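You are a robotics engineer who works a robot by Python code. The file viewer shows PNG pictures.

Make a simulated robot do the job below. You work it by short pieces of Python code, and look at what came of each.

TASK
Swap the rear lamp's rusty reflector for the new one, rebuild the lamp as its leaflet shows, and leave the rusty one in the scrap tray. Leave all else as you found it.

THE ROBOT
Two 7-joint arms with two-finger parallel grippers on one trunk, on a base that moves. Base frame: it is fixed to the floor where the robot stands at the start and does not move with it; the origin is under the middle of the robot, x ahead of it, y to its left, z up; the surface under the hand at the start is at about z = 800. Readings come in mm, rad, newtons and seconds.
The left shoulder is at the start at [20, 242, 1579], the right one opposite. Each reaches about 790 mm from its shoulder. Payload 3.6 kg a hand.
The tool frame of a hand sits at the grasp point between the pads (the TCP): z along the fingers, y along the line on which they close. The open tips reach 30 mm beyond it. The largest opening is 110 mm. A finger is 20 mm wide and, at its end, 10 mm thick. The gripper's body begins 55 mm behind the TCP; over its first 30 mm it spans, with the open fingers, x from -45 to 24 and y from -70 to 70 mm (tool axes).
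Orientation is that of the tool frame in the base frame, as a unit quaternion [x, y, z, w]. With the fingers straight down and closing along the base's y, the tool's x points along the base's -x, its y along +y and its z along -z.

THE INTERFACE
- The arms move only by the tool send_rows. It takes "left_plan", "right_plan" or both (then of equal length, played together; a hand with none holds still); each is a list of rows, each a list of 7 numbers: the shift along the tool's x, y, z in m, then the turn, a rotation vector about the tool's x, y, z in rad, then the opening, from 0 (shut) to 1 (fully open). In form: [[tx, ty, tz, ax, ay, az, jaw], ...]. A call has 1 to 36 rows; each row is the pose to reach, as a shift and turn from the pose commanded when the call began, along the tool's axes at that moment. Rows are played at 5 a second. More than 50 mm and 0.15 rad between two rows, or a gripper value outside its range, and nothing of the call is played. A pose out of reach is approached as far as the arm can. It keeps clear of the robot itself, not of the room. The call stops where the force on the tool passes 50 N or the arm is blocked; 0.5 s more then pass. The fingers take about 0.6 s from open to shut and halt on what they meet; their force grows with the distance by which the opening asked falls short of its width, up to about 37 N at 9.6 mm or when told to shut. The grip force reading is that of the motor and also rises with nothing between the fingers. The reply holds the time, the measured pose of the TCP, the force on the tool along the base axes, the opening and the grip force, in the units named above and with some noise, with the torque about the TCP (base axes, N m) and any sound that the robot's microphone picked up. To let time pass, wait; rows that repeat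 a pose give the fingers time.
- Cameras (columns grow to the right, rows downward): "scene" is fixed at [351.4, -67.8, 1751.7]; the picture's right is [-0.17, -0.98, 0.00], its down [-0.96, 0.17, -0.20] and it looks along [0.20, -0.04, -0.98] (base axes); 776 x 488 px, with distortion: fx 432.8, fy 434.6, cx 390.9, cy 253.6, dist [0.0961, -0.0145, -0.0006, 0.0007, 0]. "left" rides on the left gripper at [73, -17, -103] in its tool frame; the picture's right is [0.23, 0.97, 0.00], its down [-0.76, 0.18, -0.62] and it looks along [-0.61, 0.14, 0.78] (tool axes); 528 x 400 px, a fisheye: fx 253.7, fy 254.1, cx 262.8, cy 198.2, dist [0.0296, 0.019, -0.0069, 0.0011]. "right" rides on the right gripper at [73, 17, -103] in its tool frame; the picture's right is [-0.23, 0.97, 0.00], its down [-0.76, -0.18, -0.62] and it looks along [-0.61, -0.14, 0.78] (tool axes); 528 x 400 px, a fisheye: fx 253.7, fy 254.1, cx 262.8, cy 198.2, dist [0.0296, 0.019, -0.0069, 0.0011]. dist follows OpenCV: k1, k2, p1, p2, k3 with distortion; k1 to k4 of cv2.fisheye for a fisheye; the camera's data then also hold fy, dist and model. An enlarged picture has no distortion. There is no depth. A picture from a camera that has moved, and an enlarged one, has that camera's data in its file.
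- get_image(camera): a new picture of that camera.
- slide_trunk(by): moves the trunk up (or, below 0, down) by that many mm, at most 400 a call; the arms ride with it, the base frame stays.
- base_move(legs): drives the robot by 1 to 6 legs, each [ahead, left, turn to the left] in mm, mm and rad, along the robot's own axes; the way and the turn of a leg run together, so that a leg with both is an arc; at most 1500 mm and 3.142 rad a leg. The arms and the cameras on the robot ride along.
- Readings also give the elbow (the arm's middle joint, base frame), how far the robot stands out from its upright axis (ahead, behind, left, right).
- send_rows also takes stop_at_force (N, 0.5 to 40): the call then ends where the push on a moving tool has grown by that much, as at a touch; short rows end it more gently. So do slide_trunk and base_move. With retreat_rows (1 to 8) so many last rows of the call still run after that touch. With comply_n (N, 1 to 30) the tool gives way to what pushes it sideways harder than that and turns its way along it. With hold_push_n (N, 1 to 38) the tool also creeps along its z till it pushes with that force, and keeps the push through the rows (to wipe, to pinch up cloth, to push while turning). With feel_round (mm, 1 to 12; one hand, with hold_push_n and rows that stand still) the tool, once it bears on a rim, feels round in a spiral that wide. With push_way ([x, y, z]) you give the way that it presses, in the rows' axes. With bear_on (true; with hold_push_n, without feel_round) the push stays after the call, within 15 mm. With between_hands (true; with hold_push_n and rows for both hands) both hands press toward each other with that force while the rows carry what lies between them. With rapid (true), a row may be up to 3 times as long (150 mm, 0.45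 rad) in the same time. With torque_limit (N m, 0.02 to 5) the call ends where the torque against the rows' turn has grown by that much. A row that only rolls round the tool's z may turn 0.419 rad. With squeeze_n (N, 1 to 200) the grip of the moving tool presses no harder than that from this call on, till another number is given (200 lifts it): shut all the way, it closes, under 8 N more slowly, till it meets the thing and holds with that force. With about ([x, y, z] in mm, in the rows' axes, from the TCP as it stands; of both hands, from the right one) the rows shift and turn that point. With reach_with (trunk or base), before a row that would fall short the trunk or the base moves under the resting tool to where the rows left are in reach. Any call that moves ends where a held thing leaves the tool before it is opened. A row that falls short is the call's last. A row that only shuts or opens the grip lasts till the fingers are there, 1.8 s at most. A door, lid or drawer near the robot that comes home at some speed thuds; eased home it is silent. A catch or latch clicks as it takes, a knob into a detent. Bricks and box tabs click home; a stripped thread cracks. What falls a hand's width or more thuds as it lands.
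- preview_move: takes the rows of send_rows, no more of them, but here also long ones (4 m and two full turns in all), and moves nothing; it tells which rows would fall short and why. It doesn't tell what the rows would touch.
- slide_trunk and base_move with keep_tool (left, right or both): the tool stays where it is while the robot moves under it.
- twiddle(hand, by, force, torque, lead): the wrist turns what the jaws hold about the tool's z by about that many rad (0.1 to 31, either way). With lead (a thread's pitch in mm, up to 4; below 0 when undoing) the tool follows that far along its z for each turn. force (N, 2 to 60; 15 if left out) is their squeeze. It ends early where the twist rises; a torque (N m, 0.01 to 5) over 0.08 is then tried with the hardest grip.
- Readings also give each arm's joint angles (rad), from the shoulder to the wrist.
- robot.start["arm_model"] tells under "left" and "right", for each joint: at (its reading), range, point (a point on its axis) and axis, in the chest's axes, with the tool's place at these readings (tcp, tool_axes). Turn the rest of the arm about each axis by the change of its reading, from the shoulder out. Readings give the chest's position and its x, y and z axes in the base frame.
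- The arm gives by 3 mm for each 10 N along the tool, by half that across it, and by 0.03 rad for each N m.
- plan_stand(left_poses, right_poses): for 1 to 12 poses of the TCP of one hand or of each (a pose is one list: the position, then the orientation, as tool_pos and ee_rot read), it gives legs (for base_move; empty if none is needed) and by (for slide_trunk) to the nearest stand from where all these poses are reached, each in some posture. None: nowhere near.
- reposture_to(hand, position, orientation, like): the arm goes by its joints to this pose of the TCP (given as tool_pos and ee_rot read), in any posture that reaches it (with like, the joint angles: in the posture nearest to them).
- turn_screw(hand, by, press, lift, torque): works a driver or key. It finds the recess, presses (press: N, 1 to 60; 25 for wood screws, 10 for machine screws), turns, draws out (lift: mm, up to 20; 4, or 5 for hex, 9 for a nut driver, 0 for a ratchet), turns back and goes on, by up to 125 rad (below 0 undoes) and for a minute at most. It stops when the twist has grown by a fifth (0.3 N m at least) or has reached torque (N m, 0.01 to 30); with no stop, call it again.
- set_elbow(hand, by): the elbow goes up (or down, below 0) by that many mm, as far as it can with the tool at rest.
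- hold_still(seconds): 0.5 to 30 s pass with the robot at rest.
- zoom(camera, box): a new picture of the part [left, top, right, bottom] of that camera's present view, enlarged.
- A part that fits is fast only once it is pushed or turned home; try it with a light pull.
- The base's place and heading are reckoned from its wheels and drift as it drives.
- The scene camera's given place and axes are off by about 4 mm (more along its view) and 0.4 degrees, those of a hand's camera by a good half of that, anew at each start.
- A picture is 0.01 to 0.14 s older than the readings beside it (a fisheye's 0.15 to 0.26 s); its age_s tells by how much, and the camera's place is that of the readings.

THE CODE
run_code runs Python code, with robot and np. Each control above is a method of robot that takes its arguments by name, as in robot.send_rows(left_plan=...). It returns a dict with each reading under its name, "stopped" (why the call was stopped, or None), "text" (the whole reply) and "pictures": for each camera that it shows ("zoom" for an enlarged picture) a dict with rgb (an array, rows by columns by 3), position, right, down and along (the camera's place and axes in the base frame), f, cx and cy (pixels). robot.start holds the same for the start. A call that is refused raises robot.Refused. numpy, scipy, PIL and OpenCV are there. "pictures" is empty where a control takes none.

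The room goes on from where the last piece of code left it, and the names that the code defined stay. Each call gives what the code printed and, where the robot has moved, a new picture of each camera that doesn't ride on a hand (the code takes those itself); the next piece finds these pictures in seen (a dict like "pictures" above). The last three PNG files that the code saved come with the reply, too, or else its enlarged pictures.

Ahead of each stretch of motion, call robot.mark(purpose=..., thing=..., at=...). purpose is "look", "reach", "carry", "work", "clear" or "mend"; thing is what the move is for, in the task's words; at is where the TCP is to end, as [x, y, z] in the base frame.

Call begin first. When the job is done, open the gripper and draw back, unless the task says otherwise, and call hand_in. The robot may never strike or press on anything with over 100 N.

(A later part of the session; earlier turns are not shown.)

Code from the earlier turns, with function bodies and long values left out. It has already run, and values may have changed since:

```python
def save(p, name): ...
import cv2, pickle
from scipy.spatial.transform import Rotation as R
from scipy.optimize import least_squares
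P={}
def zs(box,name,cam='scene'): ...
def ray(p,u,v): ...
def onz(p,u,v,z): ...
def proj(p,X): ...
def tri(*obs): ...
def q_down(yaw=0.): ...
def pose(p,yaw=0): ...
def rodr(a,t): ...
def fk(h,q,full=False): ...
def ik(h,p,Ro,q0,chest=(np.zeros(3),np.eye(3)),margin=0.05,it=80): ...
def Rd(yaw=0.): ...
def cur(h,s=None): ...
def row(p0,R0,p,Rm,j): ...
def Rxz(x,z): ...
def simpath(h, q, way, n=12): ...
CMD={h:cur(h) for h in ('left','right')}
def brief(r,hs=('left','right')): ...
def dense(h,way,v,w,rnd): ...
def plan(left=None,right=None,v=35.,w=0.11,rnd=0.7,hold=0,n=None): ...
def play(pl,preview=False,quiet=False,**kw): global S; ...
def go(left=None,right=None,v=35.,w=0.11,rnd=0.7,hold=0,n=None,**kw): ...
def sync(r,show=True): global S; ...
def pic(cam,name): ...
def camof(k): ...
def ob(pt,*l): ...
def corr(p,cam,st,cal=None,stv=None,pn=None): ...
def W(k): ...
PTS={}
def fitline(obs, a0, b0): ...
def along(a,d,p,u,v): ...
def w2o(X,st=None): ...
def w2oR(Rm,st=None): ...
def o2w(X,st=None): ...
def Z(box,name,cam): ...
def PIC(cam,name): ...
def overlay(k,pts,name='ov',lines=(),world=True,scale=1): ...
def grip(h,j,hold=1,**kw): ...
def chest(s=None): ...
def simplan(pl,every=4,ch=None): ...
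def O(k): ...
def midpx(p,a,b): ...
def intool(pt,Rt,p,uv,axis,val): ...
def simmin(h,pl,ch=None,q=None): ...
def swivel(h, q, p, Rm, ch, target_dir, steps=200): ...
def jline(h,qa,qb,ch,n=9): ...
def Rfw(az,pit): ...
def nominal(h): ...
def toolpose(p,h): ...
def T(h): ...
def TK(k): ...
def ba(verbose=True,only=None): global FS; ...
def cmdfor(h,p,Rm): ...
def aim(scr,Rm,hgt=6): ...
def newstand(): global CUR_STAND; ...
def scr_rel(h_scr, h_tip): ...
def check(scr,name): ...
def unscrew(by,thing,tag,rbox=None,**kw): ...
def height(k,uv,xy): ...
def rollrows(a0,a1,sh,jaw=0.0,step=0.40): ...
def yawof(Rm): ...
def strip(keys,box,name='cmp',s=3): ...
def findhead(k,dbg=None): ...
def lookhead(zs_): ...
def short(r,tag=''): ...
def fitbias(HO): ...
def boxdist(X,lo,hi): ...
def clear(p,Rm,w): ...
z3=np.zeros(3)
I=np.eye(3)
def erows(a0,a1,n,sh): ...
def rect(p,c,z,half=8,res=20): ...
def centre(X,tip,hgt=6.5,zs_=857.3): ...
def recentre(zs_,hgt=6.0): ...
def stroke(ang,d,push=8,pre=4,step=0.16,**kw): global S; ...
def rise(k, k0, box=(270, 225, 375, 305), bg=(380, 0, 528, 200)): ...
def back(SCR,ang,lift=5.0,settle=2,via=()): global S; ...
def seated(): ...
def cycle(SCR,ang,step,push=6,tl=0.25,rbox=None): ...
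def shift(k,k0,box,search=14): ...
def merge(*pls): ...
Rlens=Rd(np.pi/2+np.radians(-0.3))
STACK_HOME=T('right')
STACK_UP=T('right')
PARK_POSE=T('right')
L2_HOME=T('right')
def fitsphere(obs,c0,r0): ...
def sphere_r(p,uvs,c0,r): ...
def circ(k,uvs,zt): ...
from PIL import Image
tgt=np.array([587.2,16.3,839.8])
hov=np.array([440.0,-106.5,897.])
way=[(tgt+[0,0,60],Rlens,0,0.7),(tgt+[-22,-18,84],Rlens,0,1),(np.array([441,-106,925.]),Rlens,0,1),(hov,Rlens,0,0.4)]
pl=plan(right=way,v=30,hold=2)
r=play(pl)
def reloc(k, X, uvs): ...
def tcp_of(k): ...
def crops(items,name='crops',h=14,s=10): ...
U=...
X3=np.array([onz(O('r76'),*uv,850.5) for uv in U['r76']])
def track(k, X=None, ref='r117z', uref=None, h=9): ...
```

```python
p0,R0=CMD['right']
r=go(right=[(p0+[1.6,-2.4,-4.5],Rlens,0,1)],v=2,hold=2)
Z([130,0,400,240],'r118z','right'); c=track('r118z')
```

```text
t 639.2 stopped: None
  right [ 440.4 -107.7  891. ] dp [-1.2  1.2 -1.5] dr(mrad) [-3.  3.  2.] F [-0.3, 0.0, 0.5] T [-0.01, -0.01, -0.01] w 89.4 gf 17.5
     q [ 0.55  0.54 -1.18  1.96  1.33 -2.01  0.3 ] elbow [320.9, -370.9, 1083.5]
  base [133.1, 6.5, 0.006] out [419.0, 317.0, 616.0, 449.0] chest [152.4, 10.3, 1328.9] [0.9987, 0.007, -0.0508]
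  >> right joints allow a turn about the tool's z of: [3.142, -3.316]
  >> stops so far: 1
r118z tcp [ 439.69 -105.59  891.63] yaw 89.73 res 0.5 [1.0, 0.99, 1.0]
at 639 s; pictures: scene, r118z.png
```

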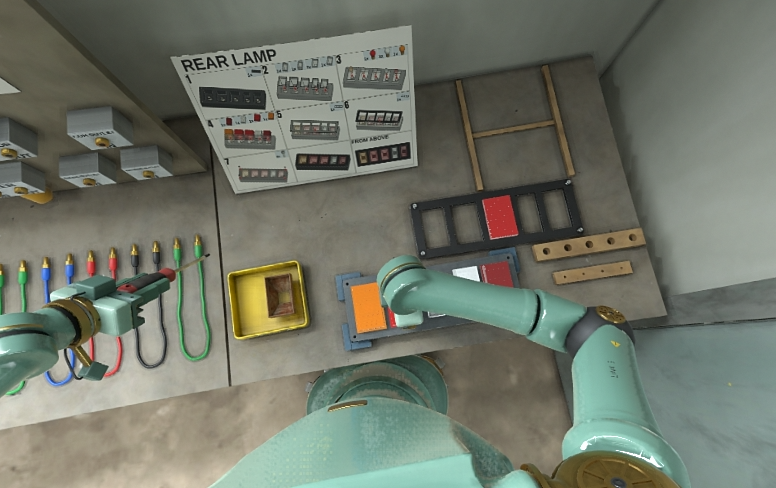

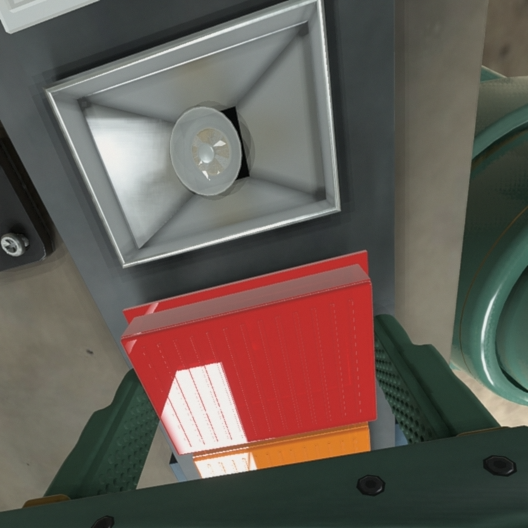

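```python
p0,R0=CMD['right']
r=go(right=[(p0+[0.2,0,-17],Rlens,0,1)],v=2.2,stop_at_force=4)
Z([130,0,400,240],'r119z','right'); c=track('r119z')
```

```text
t 641.5 stopped: stopped in row 9 (right hand): the force on the tool changed by as much as was asked; the commanded pose now lies on the row's line, as far along as the tool got
  right [ 440.5 -107.7  878.6] dp [0. 0. 0.] dr(mrad) [0. 0. 0.] F [0.3, -0.3, 0.7] T [0.04, -0.07, 0.0] w 89.4 gf 17.2
     q [ 0.53  0.53 -1.18  1.92  1.29 -1.97  0.26] elbow [315.6, -363.6, 1083.1]
  base [133.1, 6.5, 0.006] out [419.0, 317.0, 616.0, 446.0] chest [152.2, 10.4, 1328.9] [0.9987, 0.007, -0.0507]
  >> right joints allow a turn about the tool's z of: [3.316, -3.316]
  >> stops so far: 1
  >> stopped in row 9 (right hand): the force on the tool changed by as much as was asked; the commanded pose now lies on the row's line, as far along as the tool got
r119z tcp [ 441.06 -106.13  878.24] yaw 89.72 res 0.66 [0.99, 0.98, 0.99]
at 642 s; pictures: scene, r119z.png
```

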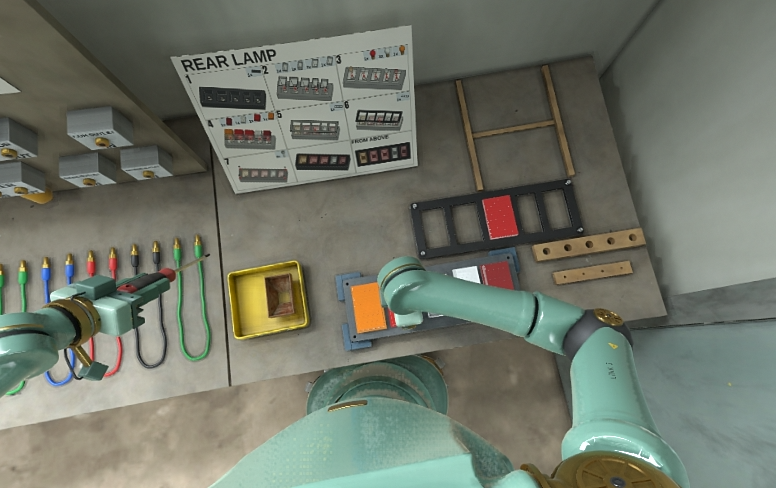

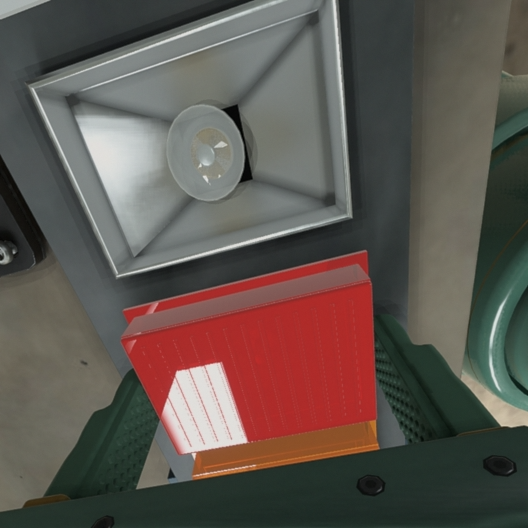

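```python
p0,R0=CMD['right']
r=play({'right':[(p0+[-1.3,0,0.1],R0,0)]*3})
Z([130,0,400,240],'r120z','right'); c=track('r120z')
```

```text
t 642.2 stopped: None
  right [ 439.9 -107.9  880.2] dp [ 0.7 -0.2  1.5] dr(mrad) [-1. -1.  0.] F [2.0, 0.7, -1.3] T [0.06, -0.06, 0.03] w 89.4 gf 16.9
     q [ 0.53  0.54 -1.18  1.92  1.28 -1.97  0.26] elbow [314.3, -367.3, 1080.7]
  base [133.2, 6.5, 0.006] out [419.0, 317.0, 616.0, 447.0] chest [151.9, 9.1, 1328.1] [0.9987, 0.0071, -0.0511]
  >> right joints allow a turn about the tool's z of: [3.316, -3.316]
  >> stops so far: 1
r120z tcp [ 439.73 -106.57  878.82] yaw 89.82 res 0.91 [0.99, 0.98, 0.99]
at 642 s; pictures: scene, r120z.png
```

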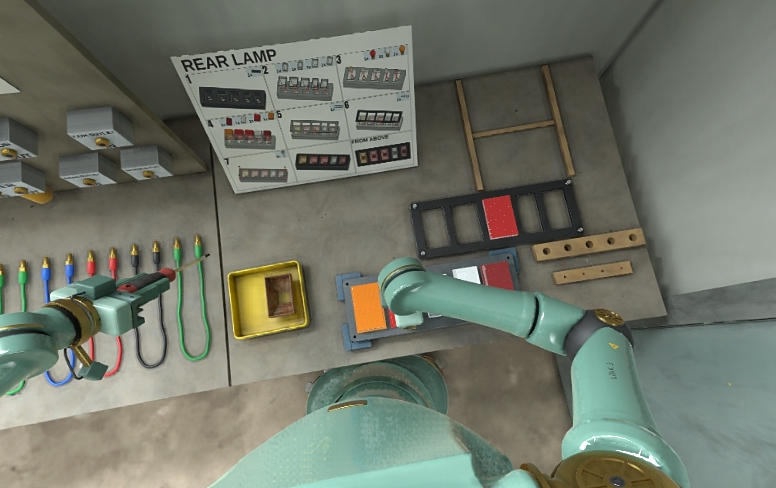

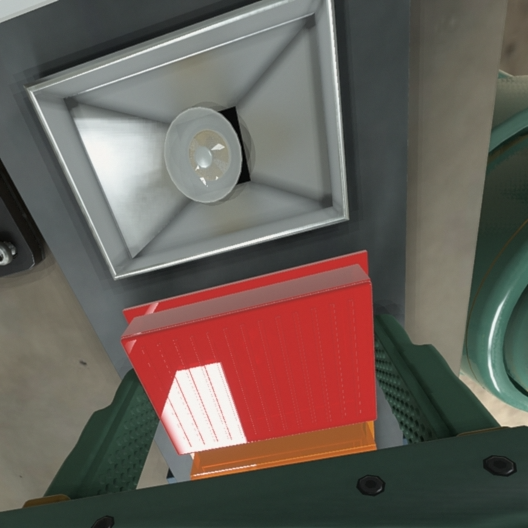

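```python
print(PARK_POSE,np.degrees(yawof(PARK_POSE[1]))); print(STACK_HOME,np.degrees(yawof(STACK_HOME[1]))); print(STACK_UP,np.degrees(yawof(STACK_UP[1])))
p0,R0=CMD['right']
robot.mark(purpose='clear',thing='red lens',at=[440,-107,912])
r=play({'right':[(p0+[0,0,-0.6],R0,0.95)]},quiet=True); print(r['right_gripper_width'],r['right_contact_force'])
CMD['right']=cur('right'); p0,R0=CMD['right']
hov=PARK_POSE[0]+[0,0,30]
way=[(p0+[0,0,34],Rlens,0.95,0.6),(hov+[-5,8,34],Rlens,0.95,1),(hov,Rlens,0.95,0.5)]
pl=plan(right=way,v=32,hold=2)
print([(x[0].round()) for x in pl['right']], simmin('right',pl['right']))
robot.mark(purpose='reach',thing='frame with gasket and middle lens',at=list(PARK_POSE[0]))
r=play(pl)
print(T('right'))
PIC('right','r121')
Z([130,0,400,240],'r121z','right')
Z([335,262,420,345],'s121','scene')
Image.fromarray(np.hstack([P['r73']['rgb'],P['r121z']['rgb']]) if P['r73']['rgb'].shape==P['r121z']['rgb'].shape else P['r73']['rgb']).save('cmp.png')
```

```text
(array([ 590.22, -343.28,  845.81]), array([[-0.01, -1.  , -0.  ],
       [-1.  ,  0.01, -0.  ],
       [ 0.  ,  0.  , -1.  ]])) 89.65666188134685
(array([ 439.28, -172.55,  886.06]), array([[-0.01, -1.  , -0.  ],
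       [-1.  ,  0.01,  0.  ],
       [-0.  ,  0.  , -1.  ]])) 89.67370140397962
(array([ 440.29, -170.86,  909.17]), array([[-0.01, -1.  , -0.  ],
       [-1.  ,  0.01,  0.  ],
       [-0.  ,  0.  , -1.  ]])) 89.59826706867926
104.3 [0.2, 0.4, 0.5]
[array([ 438., -109.,  882.]), array([ 438., -109.,  894.]), array([ 443., -117.,  907.]), array([ 456., -136.,  911.]), array([ 473., -162.,  911.]), array([ 490., -189.,  911.]), array([ 507., -215.,  911.]), array([ 524., -241.,  911.]), array([ 541., -267.,  910.]), array([ 558., -294.,  910.]), array([ 574., -319.,  909.]), array([ 584., -334.,  902.]), array([ 588., -340.,  889.]), array([ 590., -342.,  879.]), array([ 590., -343.,  876.]), array([ 590., -343.,  876.]), array([ 590., -343.,  876.])] (np.float64(-445.0), array([ 325., -432., 1140.]), array([ 0.65,  0.77, -0.86,  1.35,  1.45, -1.64, -0.67]), np.float64(0.0))
t 646.4 stopped: None
  right [ 590.8 -342.3  875. ] dp [ 0.58  0.98 -0.81] dr(mrad) [-4.  1.  2.] F [-0.9, 1.0, 0.4] T [-0.01, 0.0, 0.01] w 104.3 gf 0.1
     q [ 0.66  0.77 -0.89  1.35  1.45 -1.62 -0.66] elbow [328.6, -432.1, 1141.9]
  base [133.1, 6.5, 0.006] out [523.0, 317.0, 616.0, 518.0] chest [151.6, 8.8, 1328.1] [0.9987, 0.007, -0.0508]
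  >> right joints allow a turn about the tool's z of: [3.665, -2.269]
  >> stops so far: 1
(array([ 590.7 , -340.65,  874.93]), array([[-0., -1., -0.],
       [-1.,  0., -0.],
       [ 0.,  0., -1.]]))
at 646 s; pictures: scene, r121z.png, s121.png, cmp.png
```

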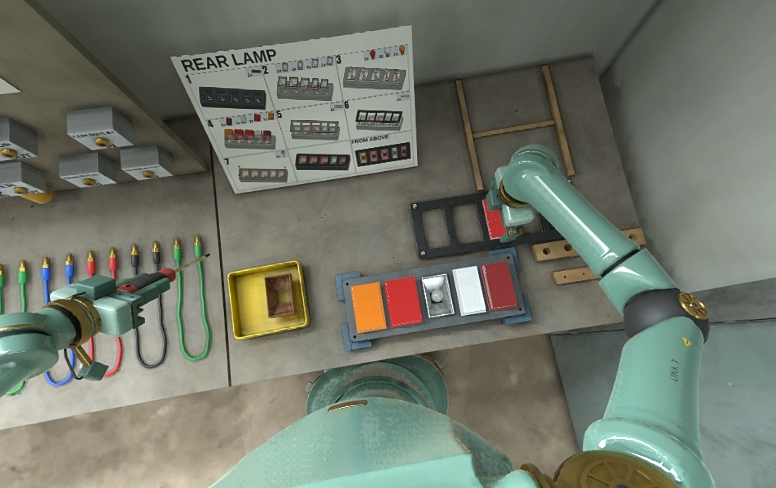

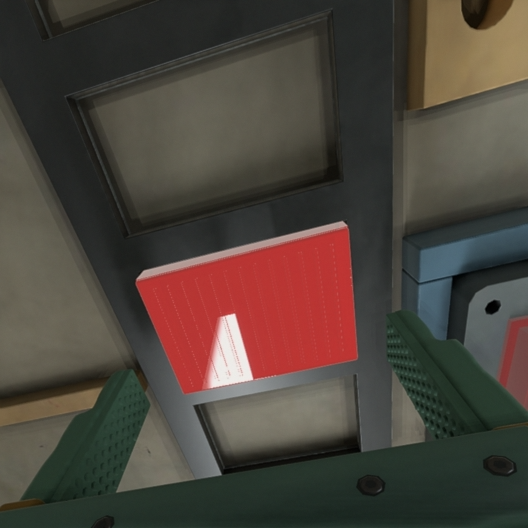

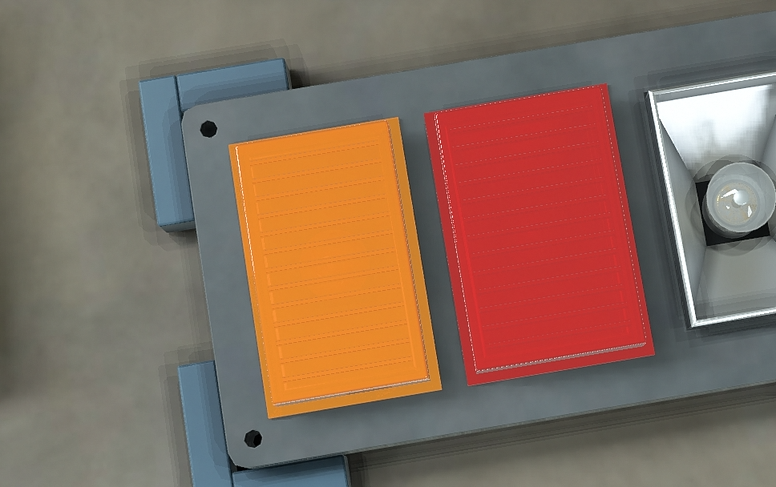

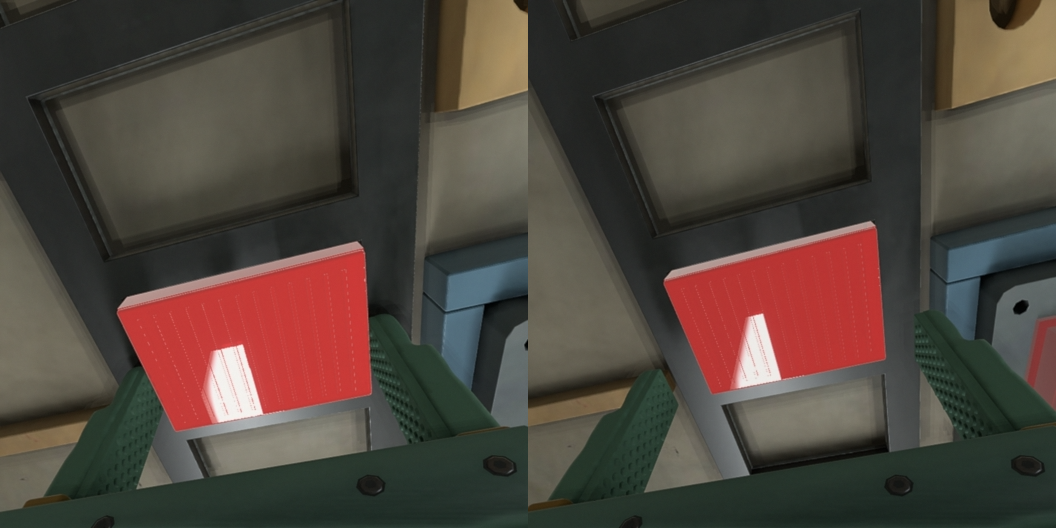

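```python
U['r73']=[(117,310),(365,249),(372,395),(175,431)]; U['r121z']=[(136,281),(348,225),(358,359),(185,393)]
crops([(k,U[k]) for k in ('r73','r121z')])
XP=np.array([onz(O('r73'),*uv,824.3) for uv in U['r73']]); print(XP,[np.linalg.norm(XP[i]-XP[(i+1)%4]).round(1) for i in range(4)])
for k in ('r73','r121z'):
    d,e=reloc(k,XP,U[k]); t=tcp_of(k); print(k,t[0],d,round(e,2),t[0]+d,np.degrees(yawof(t[1])))
print(CMD['right'][0])
```

```text
[[ 634.32 -380.69  824.3 ]
 [ 544.91 -380.46  824.3 ]
 [ 545.18 -321.22  824.3 ]
 [ 634.84 -322.14  824.3 ]] [np.float64(89.4), np.float64(59.2), np.float64(89.7), np.float64(58.5)]
r73 [ 590.22 -343.28  845.81] [0. 0. 0.] 0.0 [ 590.22 -343.28  845.81] 89.65666188134685
r121z [ 590.7  -340.65  874.93] [-0.18 -0.52 -0.27] 1.04 [ 590.52 -341.17  874.66] 89.76508315834465
[ 590.22 -343.28  875.81]
at 646 s; pictures: crops.png
```

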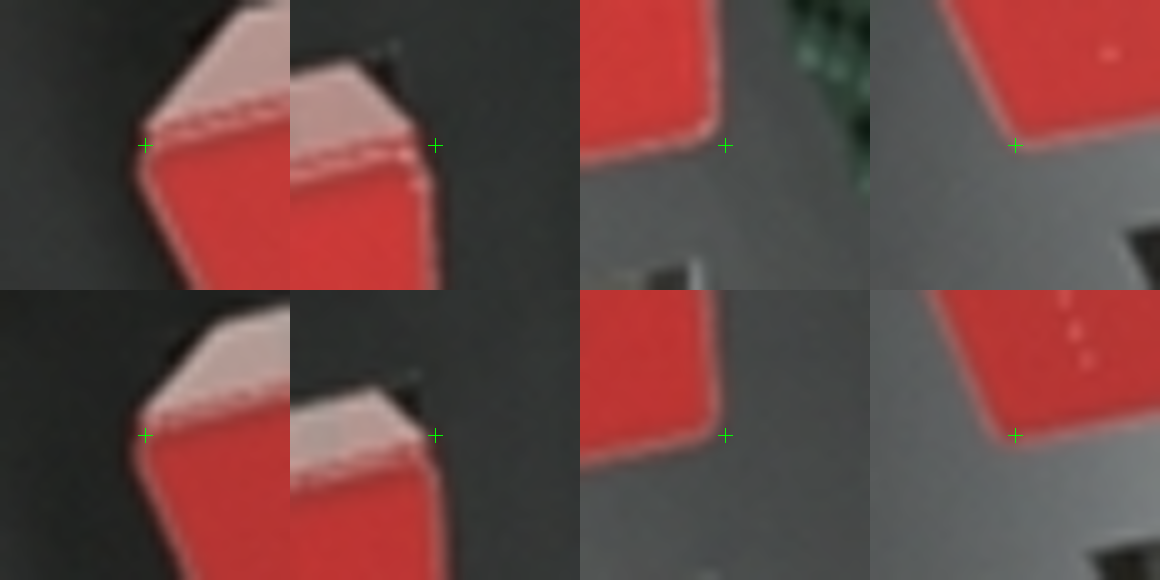

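```python
tgt=np.array([590.0,-344.9,847.6])
r=go(right=[(tgt,Rlens,0.9,1)],v=5,hold=2,stop_at_force=4)
Z([130,0,400,240],'r122z','right')
c=track('r122z',XP,'r73',U['r73'])
```

```text
t 648.6 stopped: None
  right [ 591.1 -343.8  847.2] dp [ 1.1  1.1 -0.4] dr(mrad) [6. 3. 2.] F [0.8, -0.3, -0.4] T [0.02, 0.02, -0.01] w 99.3 gf 0.1
     q [ 0.64  0.73 -0.9   1.25  1.4  -1.54 -0.74] elbow [325.4, -422.9, 1132.3]
  base [133.1, 6.5, 0.006] out [520.0, 317.0, 616.0, 507.0] chest [151.6, 8.8, 1328.1] [0.9987, 0.007, -0.0508]
  >> right joints allow a turn about the tool's z of: [3.84, -2.269]
  >> stops so far: 1
r122z tcp [ 589.51 -343.2   846.42] yaw 89.76 res 0.07 [0.99, 0.99, 0.96, 0.97]
at 649 s; pictures: scene, r122z.png
```

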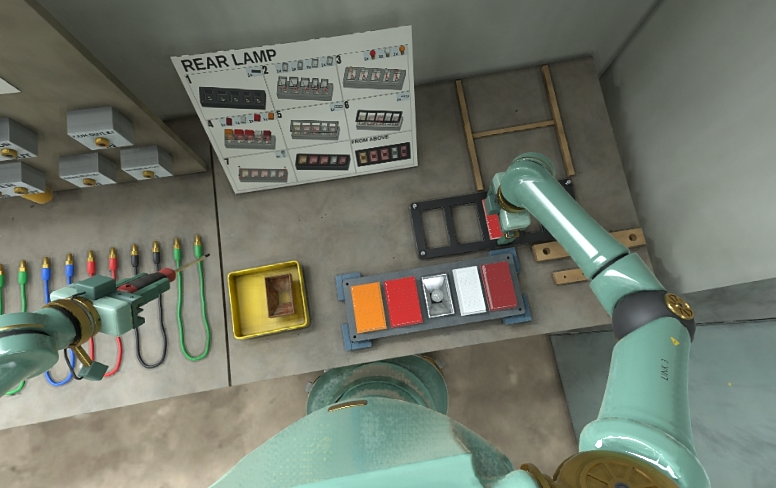

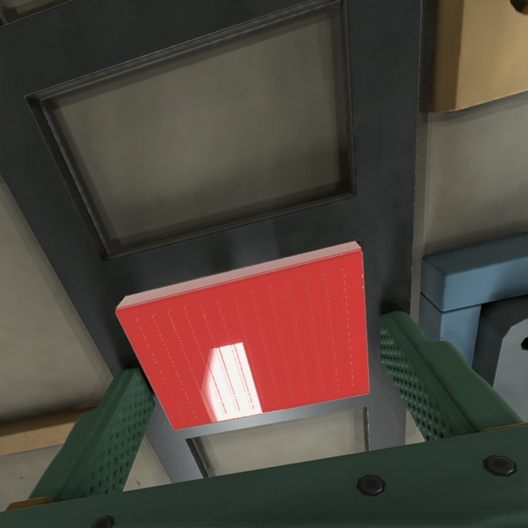

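```python
r=play({'right':[(tgt+[0.3,0,-0.3],Rlens,0.0)]*4},squeeze_n=30)
Z([130,0,400,240],'r123z','right')
c=track('r123z',XP,'r73',U['r73'])
Z([400,170,600,275],'s123','scene')
Image.fromarray(np.vstack([np.hstack([P[k]['rgb'] for k in ('r69','r70')]),np.hstack([P[k]['rgb'] for k in ('r71','r123z')])])).save('cmp.png')
Image.fromarray(np.vstack([np.hstack([P[k]['rgb'] for k in ('s69','s69b')]),np.hstack([P[k]['rgb'] for k in ('s71','s71b')])])).save('cmp2.png')
```

```text
t 650.5 stopped: None
  right [ 591.6 -343.6  846.7] dp [ 1.3  1.3 -0.6] dr(mrad) [ 3. -0.  2.] F [-0.3, 1.3, 0.0] T [-0.01, 0.04, 0.0] w 89.3 gf 28.6
     q [ 0.64  0.73 -0.9   1.25  1.4  -1.54 -0.74] elbow [330.1, -420.9, 1132.3]
  base [133.1, 6.5, 0.006] out [515.0, 317.0, 615.0, 507.0] chest [151.8, 8.7, 1328.1] [0.9987, 0.007, -0.051]
  >> right joints allow a turn about the tool's z of: [3.84, -2.269]
  >> stops so far: 1
r123z tcp [ 590.19 -343.28  845.92] yaw 89.74 res 0.14 [1.0, 0.99, 0.97, 0.97]
at 651 s; pictures: scene, s123.png, cmp.png, cmp2.png
```

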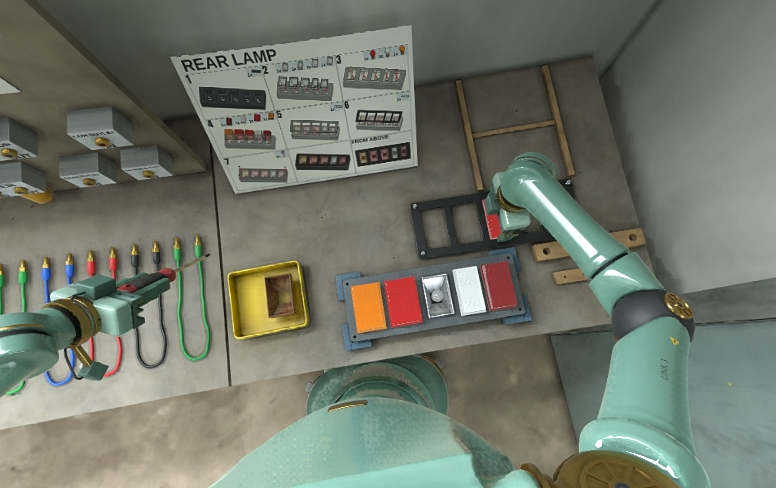

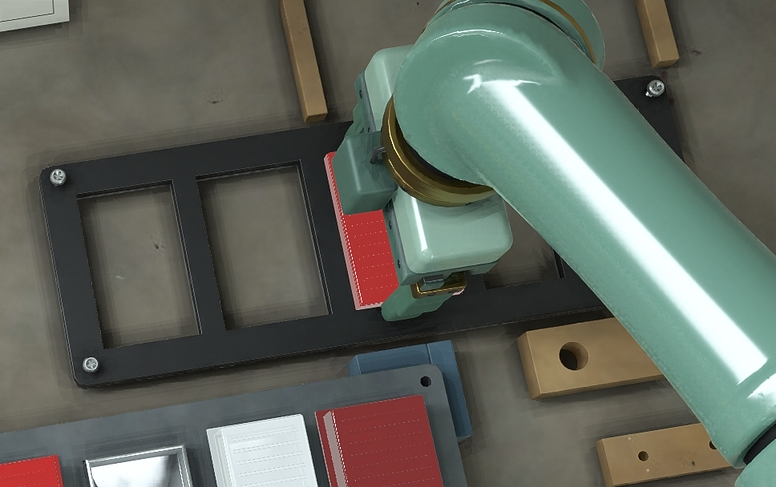

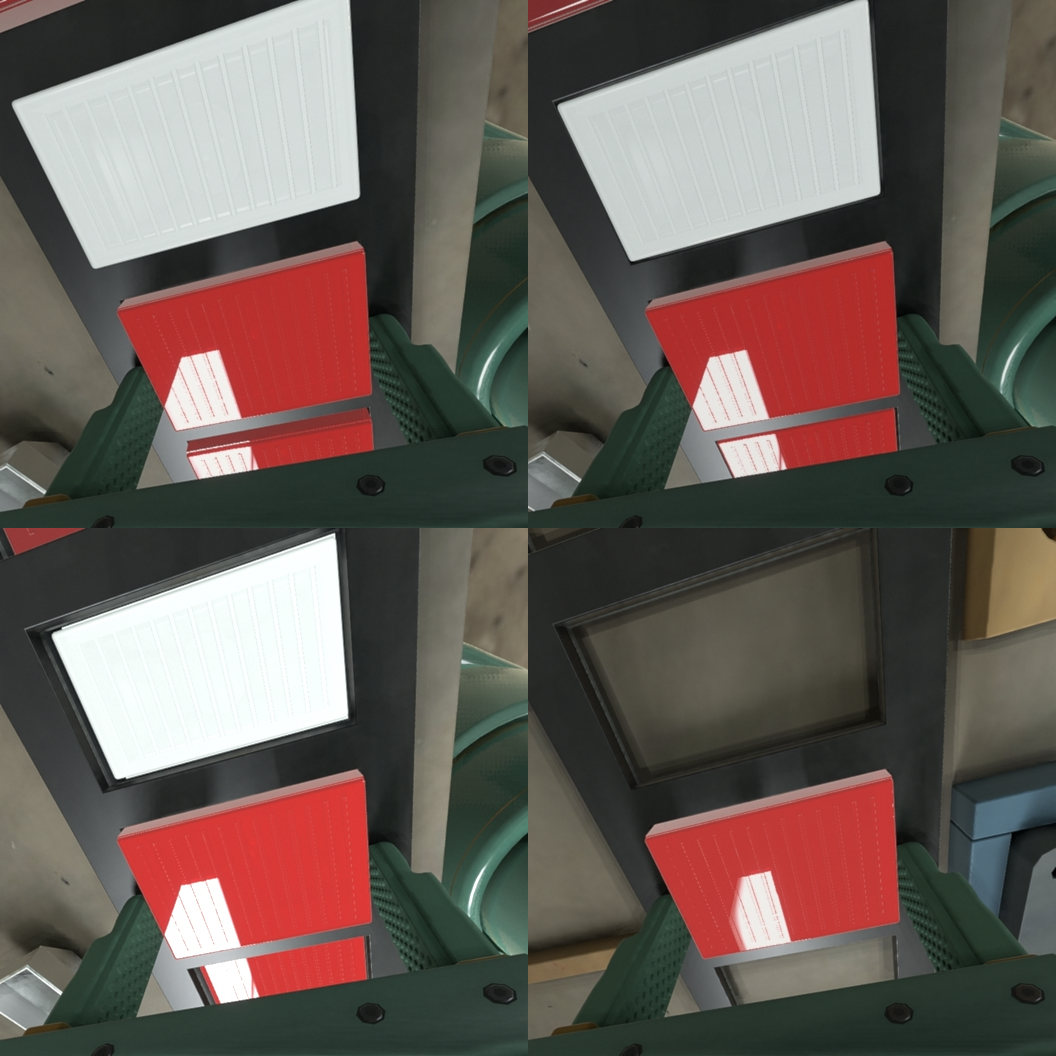

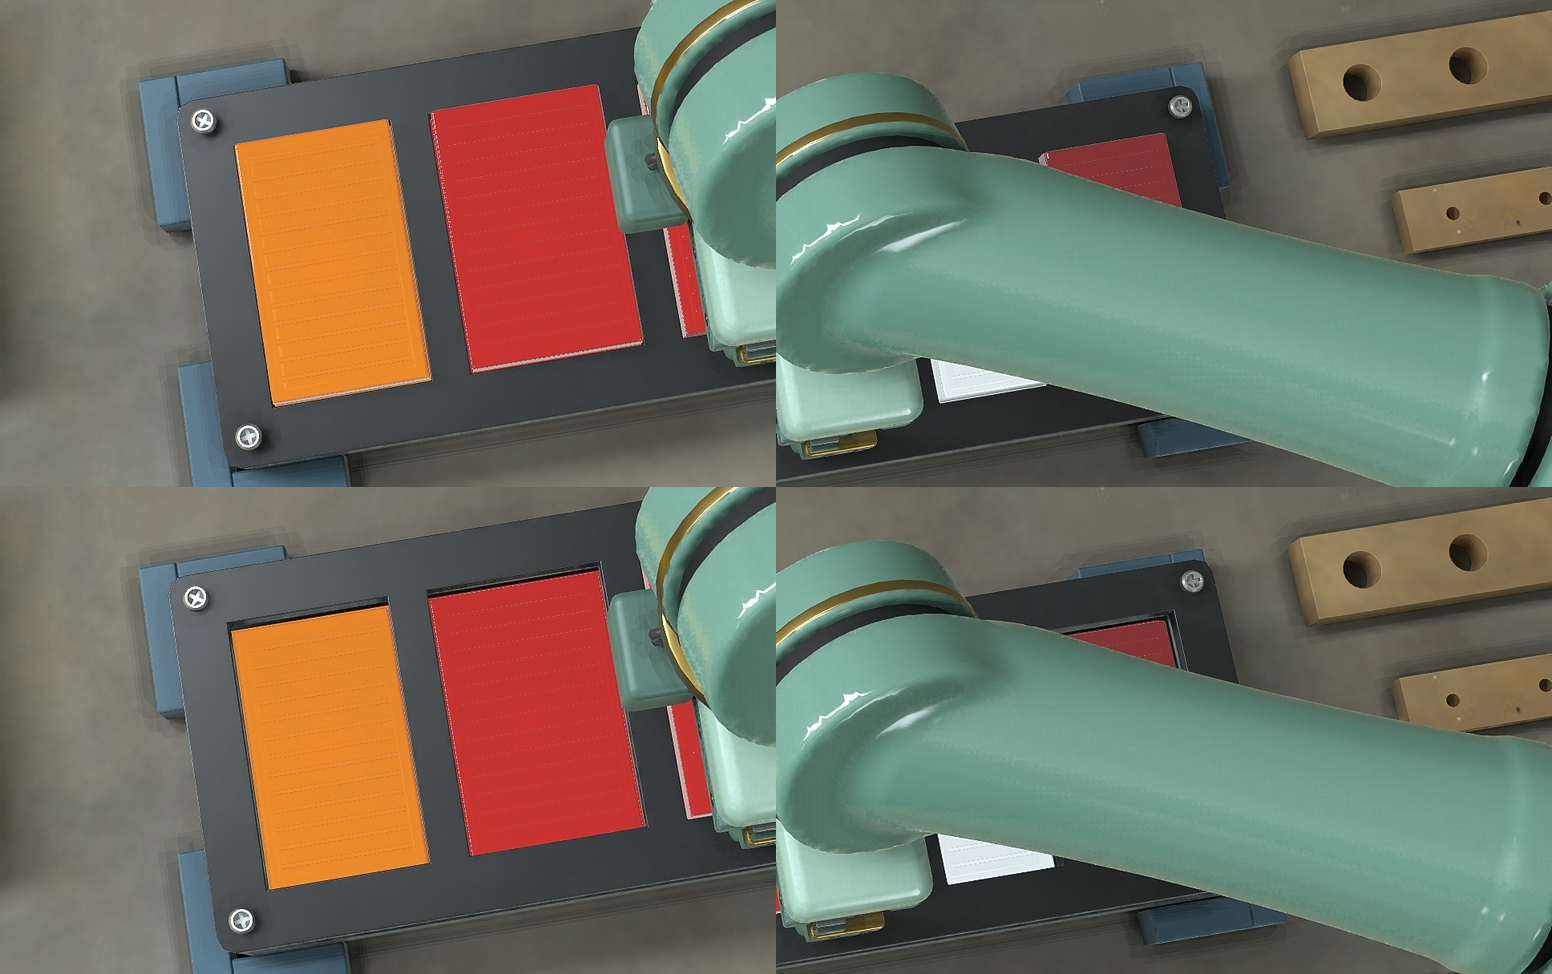

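```python
robot.mark(purpose='carry',thing='frame with gasket and middle lens',at=list(STACK_HOME[0]))
p0,R0=CMD['right']
hov=np.array([440.5,-172.5,919.])
way=[(p0+[0,0,22],Rlens,0,0.35),(p0+[-1,1,84],Rlens,0,0.8),(np.array([441,-173,936.]),Rlens,0,1),(hov,Rlens,0,0.3)]
pl=plan(right=way,v=18,hold=3)
print(len(pl['right']),[x[0].round() for x in pl['right']])
```

```text
29 [array([ 590., -345.,  849.]), array([ 590., -345.,  853.]), array([ 590., -345.,  859.]), array([ 590., -345.,  866.]), array([ 590., -345.,  875.]), array([ 590., -345.,  889.]), array([ 590., -344.,  903.]), array([ 589., -344.,  917.]), array([ 586., -340.,  928.]), array([ 577., -330.,  931.]), array([ 566., -317.,  932.]), array([ 554., -303.,  932.]), array([ 543., -290.,  933.]), array([ 531., -277.,  933.]), array([ 519., -263.,  934.]), array([ 507., -250.,  934.]), array([ 496., -236.,  934.]), array([ 484., -223.,  935.]), array([ 472., -209.,  935.]), array([ 460., -195.,  935.]), array([ 449., -183.,  935.]), array([ 443., -175.,  934.]), array([ 441., -173.,  929.]), array([ 441., -173.,  924.]), array([ 441., -173.,  920.]), array([ 440., -172.,  919.]), array([ 440., -172.,  919.]), array([ 440., -172.,  919.]), array([ 440., -172.,  919.])]
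at 651 s; pictures: none, as the robot has not moved
```

```python
rows=pl['right']
r=play({'right':rows[:8]})
Z([130,0,400,240],'r124z','right')
Z([400,160,600,275],'s124','scene')
```

```text
t 652.5 stopped: None
  right [ 588.8 -343.2  917.4] dp [-0.51  0.68  0.61] dr(mrad) [6. 3. 2.] F [0.0, 0.1, -3.3] T [0.02, 0.0, 0.03] w 89.3 gf 28.5
     q [ 0.68  0.83 -0.85  1.48  1.55 -1.75 -0.57] elbow [321.7, -449.3, 1154.5]
  base [133.1, 6.5, 0.006] out [513.0, 317.0, 615.0, 534.0] chest [151.7, 8.7, 1328.1] [0.9987, 0.0071, -0.0509]
  >> right joints allow a turn about the tool's z of: [3.491, -2.443]
  >> stops so far: 1
at 653 s; pictures: scene, r124z.png, s124.png
```

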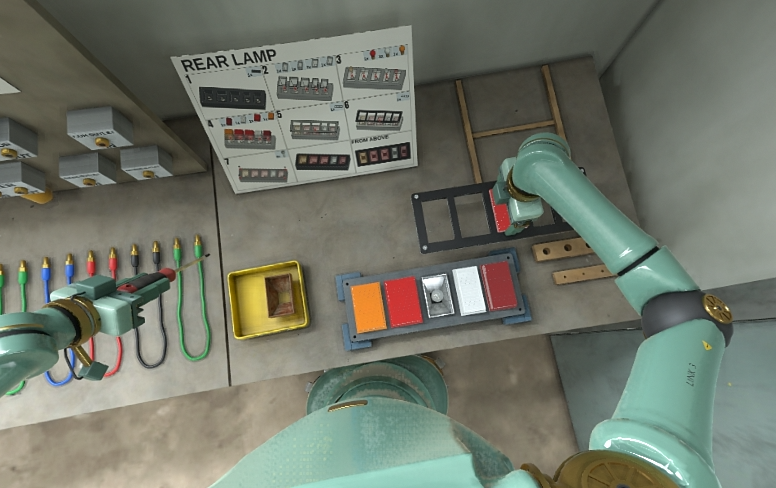

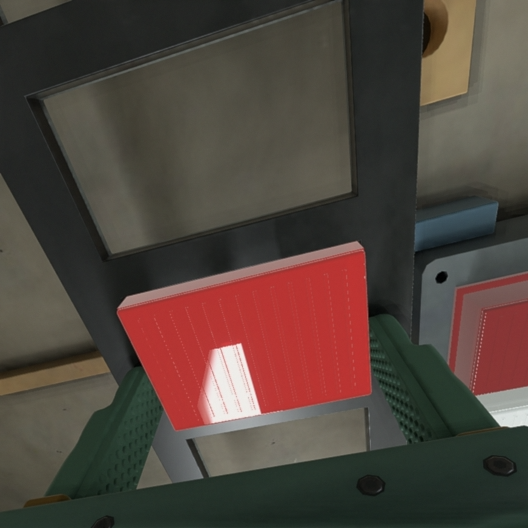

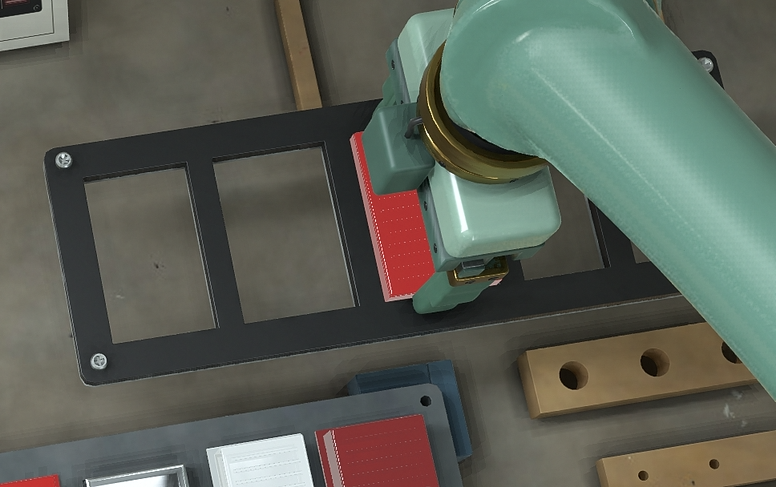

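```python
r=play({'right':rows[8:]})
PIC('right','r125f')
Z([130,0,400,240],'r125','right')
Z([335,262,420,345],'s125','scene')
Z([470,235,545,330],'s125b','scene')
print(T('right'))
```

```text
t 656.9 stopped: None
  right [ 442.1 -171.5  919.5] dp [1.6 1.  0.5] dr(mrad) [4. 1. 2.] F [0.5, 0.1, -3.2] T [0.02, -0.01, 0.0] w 89.3 gf 29.1
     q [ 0.56  0.76 -1.12  2.09  1.42 -1.95  0.22] elbow [307.2, -428.0, 1123.3]
  base [133.1, 6.5, 0.006] out [419.0, 317.0, 616.0, 510.0] chest [151.8, 8.8, 1328.1] [0.9987, 0.007, -0.051]
  >> right joints allow a turn about the tool's z of: [2.793, -3.142]
  >> stops so far: 1
(array([ 441.93, -171.58,  919.35]), array([[-0.  , -1.  , -0.  ],
       [-1.  ,  0.  ,  0.01],
       [-0.01,  0.  , -1.  ]]))
at 657 s; pictures: scene, r125.png, s125.png, s125b.png
```

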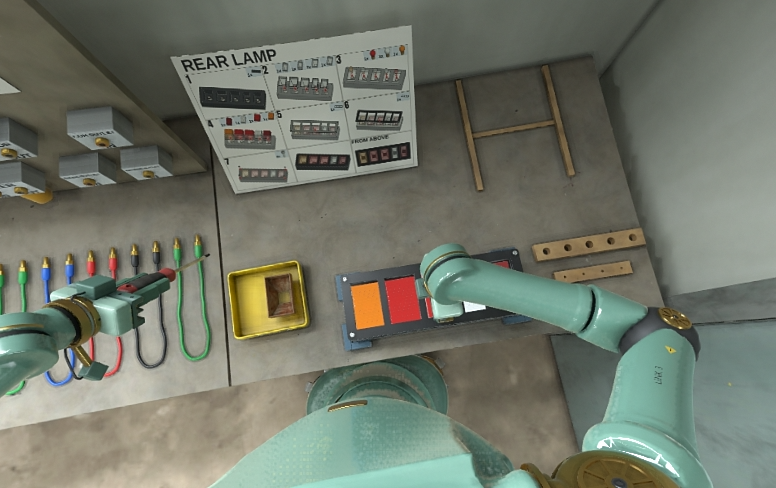

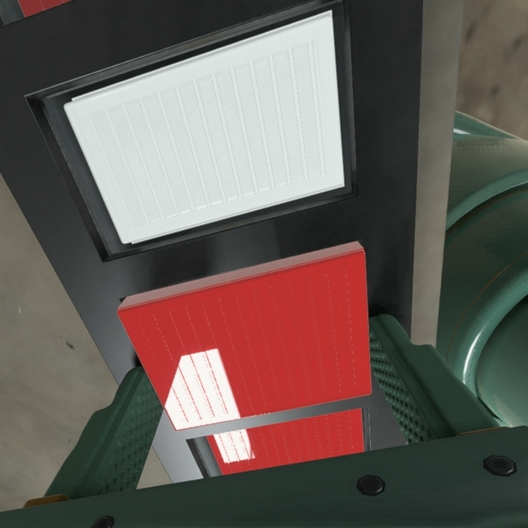

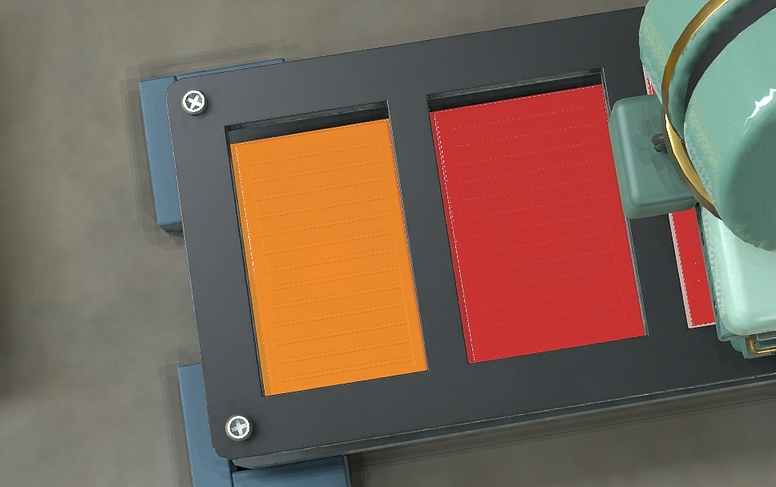

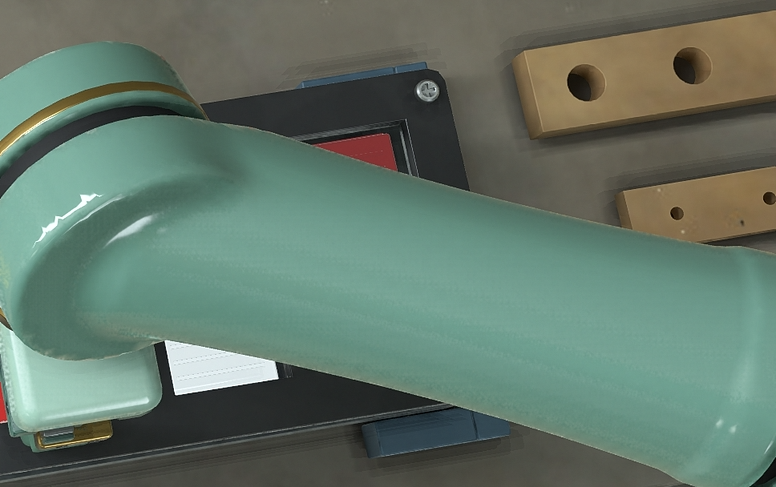

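```python
U['r69']=[(11,102),(93,269),(360,198)]; U['r125']=[(63,105),(124,244),(345,185)]; U['r71']=[(52,104),(117,252),(349,190)]; U['r70']=[(29,104),(103,261),(353,193)]
crops([(k,U[k]) for k in ('r69','r70','r71','r125')])
SS={'s69':[(203,120),(248,436)],'s69b':[(404,106)],'s71':[(195,110),(240,432)],'s71b':[(416,93)],'s125':[(194,102),(238,427)],'s125b':[(428,90)]}
def blob(k,uv,h=17):
    g=cv2.getRectSubPix(cv2.cvtColor(P[k]['rgb'],cv2.COLOR_RGB2GRAY),(2*h+1,2*h+1),tuple(map(float,uv)))
    g=cv2.resize(g,None,fx=6,fy=6,interpolation=cv2.INTER_CUBIC); m=(g>88).astype('uint8')
    cs,_=cv2.findContours(m,cv2.RETR_EXTERNAL,cv2.CHAIN_APPROX_NONE); c=np.vstack([x for x in cs if len(x)>30]); hull=cv2.convexHull(c); M=cv2.moments(hull)
    return np.array(uv)+ (np.array([M['m10'],M['m01']])/M['m00']+0.5)/6-0.5-h, np.sqrt(M['m00']/np.pi)/6
for k,zz in (('s69',859),('s69b',859),('s71',856+23.1),('s71b',856+23.1),('s125',856+33.3),('s125b',856+33.3)):
    for uv in SS[k]:
        c,rr=blob(k,uv); print(k,c,round(rr,1),onz(W(k),*c,zz))
```

```text
s69 [201.1  118.29] 18.2 [495.46   1.59 859.  ]
s69 [247.8  436.38] 13.3 [384.71   1.75 859.  ]
s69b [404.29 105.97] 10.7 [ 493.2  -343.79  859.  ]
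s71 [195. 110.] 19.7 [495.36   1.56 879.1 ]
s71 [240.4  433.56] 12.9 [385.26   2.36 879.1 ]
s71b [418.77  90.84] 12.6 [ 494.98 -344.64  879.1 ]
s125 [194. 102.] 19.7 [496.42   0.63 889.3 ]
s125 [237.03 427.29] 13.0 [387.04   2.27 889.3 ]
s125b [430.75  86.85] 13.4 [ 494.06 -346.41  889.3 ]
at 657 s; pictures: crops.png
```

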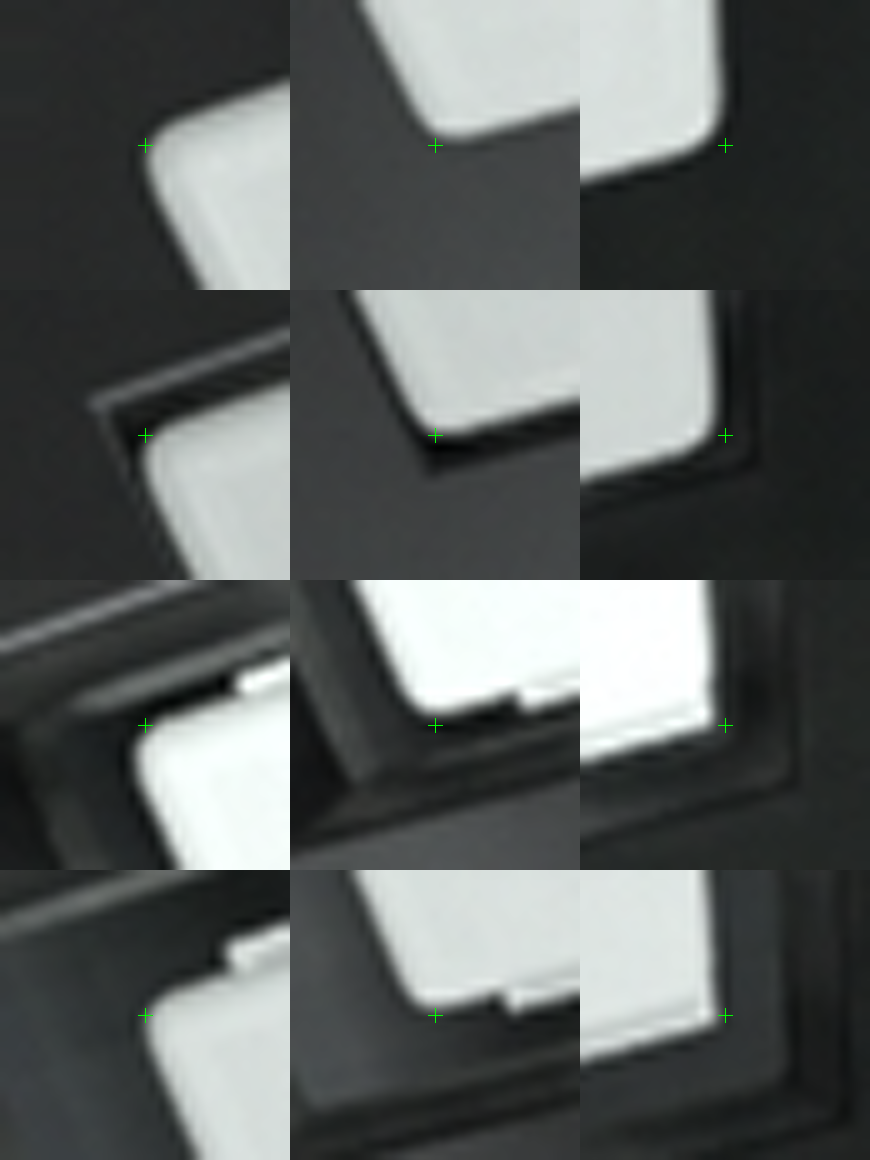

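```python
U['r69']=[(10.3,101.7),(93.0,269.2),(359.9,198.0)]; U['r70']=[(28.2,103.8),(102.7,262.0),(352.3,193.0)]
U['r71']=[(50.3,104.3),(115.6,251.9),(347.9,188.0)]; U['r125']=[(62.3,104.4),(122.6,244.2),(343.9,182.5)]
X4=np.array([onz(O('r69'),*uv,864) for uv in U['r69']]); print(X4,np.linalg.norm(X4[0]-X4[1]),np.linalg.norm(X4[2]-X4[1]))
for k in ('r69','r70','r71','r125'):
    d,e=reloc(k,X4,U[k]); t=tcp_of(k); print(k,t[0],d,round(e,2),t[0]+d,(R.from_matrix(t[1]@tcp_of('r69')[1].T).as_rotvec()*1000).round(1))
crops([('s69',SS['s69']),('s71',SS['s71']),('s125',SS['s125'])],'c1',h=20,s=7)
crops([('s69b',SS['s69b']),('s71b',SS['s71b']),('s125b',SS['s125b'])],'c2',h=20,s=7)
Image.fromarray(np.hstack([np.array(Image.open('c1.png')),np.array(Image.open('c2.png'))])).save('crops.png')
import os; os.remove('c1.png'); os.remove('c2.png')
```

```text
[[ 484.83 -268.81  864.  ]
 [ 484.94 -224.74  864.  ]
 [ 394.61 -224.57  864.  ]] 44.07355296347492 90.32875969824607
r69 [ 439.28 -172.55  886.06] [0. 0. 0.] 0.0 [ 439.28 -172.55  886.06] [0. 0. 0.]
r70 [ 440.14 -171.86  896.99] [-0.91 -0.47 -0.87] 0.85 [ 439.23 -172.33  896.12] [-0.9  0.4 -1.4]
r71 [ 440.29 -170.86  909.17] [-0.05 -1.26 -0.48] 0.82 [ 440.24 -172.11  908.7 ] [ 0.1 -0.1 -1.3]
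r125 [ 441.93 -171.58  919.35] [-1.53 -0.18 -0.88] 0.88 [ 440.4  -171.76  918.47] [4.2 1.1 1.9]
at 657 s; pictures: crops.png
```

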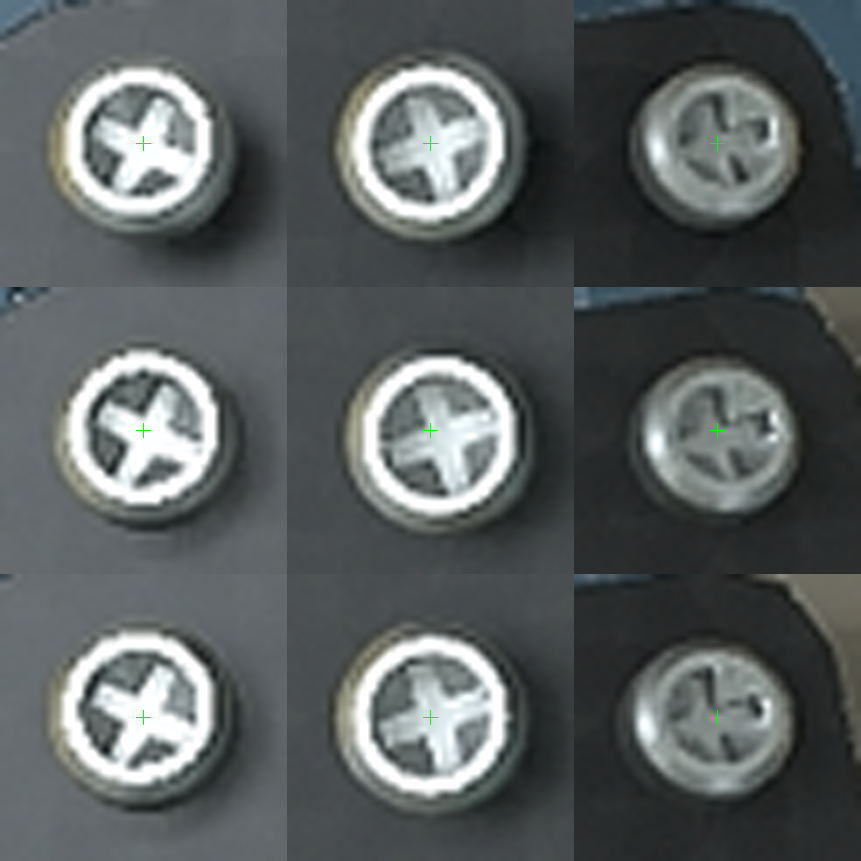

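```python
SS={'s69':[(202.4,119.6),(248,436.2)],'s69b':[(404.9,105.2)],'s71':[(195,109.6),(241.4,432.6)],'s71b':[(417,93)],'s125':[(193.2,100.9),(238.2,426.6)],'s125b':[(428.2,89.4)]}
def scr3(k,z,tilt=0):
    return np.array([onz(W(k),*SS[k][0],z+tilt*172),onz(W(k),*SS[k][1],z+tilt*172),onz(W(k+'b'),*SS[k+'b'][0],z-tilt*172)])
ref=scr3('s69',860); print(ref)
print(scr3('s71',879.6)-ref); print(scr3('s125',889.4,0.004)-ref)
print([PTS[k] for k in PTS if k in ('FL','NL','FR','NR')])
p=W('s121'); print('holes',onz(p,208.5,129,839.5),onz(p,252.7,438.5,839.5))
```

```text
[[ 494.77    1.13  860.  ]
 [ 384.72    1.59  860.  ]
 [ 493.31 -343.79  860.  ]]
[[ 0.65  0.37 19.6 ]
 [ 0.78  0.35 19.6 ]
 [ 0.86  0.2  19.6 ]]
[[ 1.93 -0.36 30.09]
 [ 2.45  0.2  30.09]
 [ 0.02 -1.59 28.71]]
[array([494.61,   1.08, 856.2 ]), array([ 492.01, -343.79,  857.72]), array([384.55,   2.38, 856.75]), array([ 382.54, -343.32,  858.06])]
holes [494.39   1.18 839.5 ] [384.45   1.8  839.5 ]
at 657 s; pictures: none, as the robot has not moved
```

```python
def cropsg(items,name='crops',h=14,s=10,gam=0.5):
    crops(items,name,h,s); im=np.array(Image.open(name+'.png')).astype(float); Image.fromarray(np.clip((im/255)**gam*255*1.25,0,255).astype('uint8')).save(name+'.png')
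WN={'r70':[(23,101),(102,265),(356,196)],'r71':[(25,101),(104,265),(356,196)],'r125':[(24,96),(103,261),(358,195)]}
cropsg(WN.items())
```

```text
at 657 s; pictures: crops.png
```

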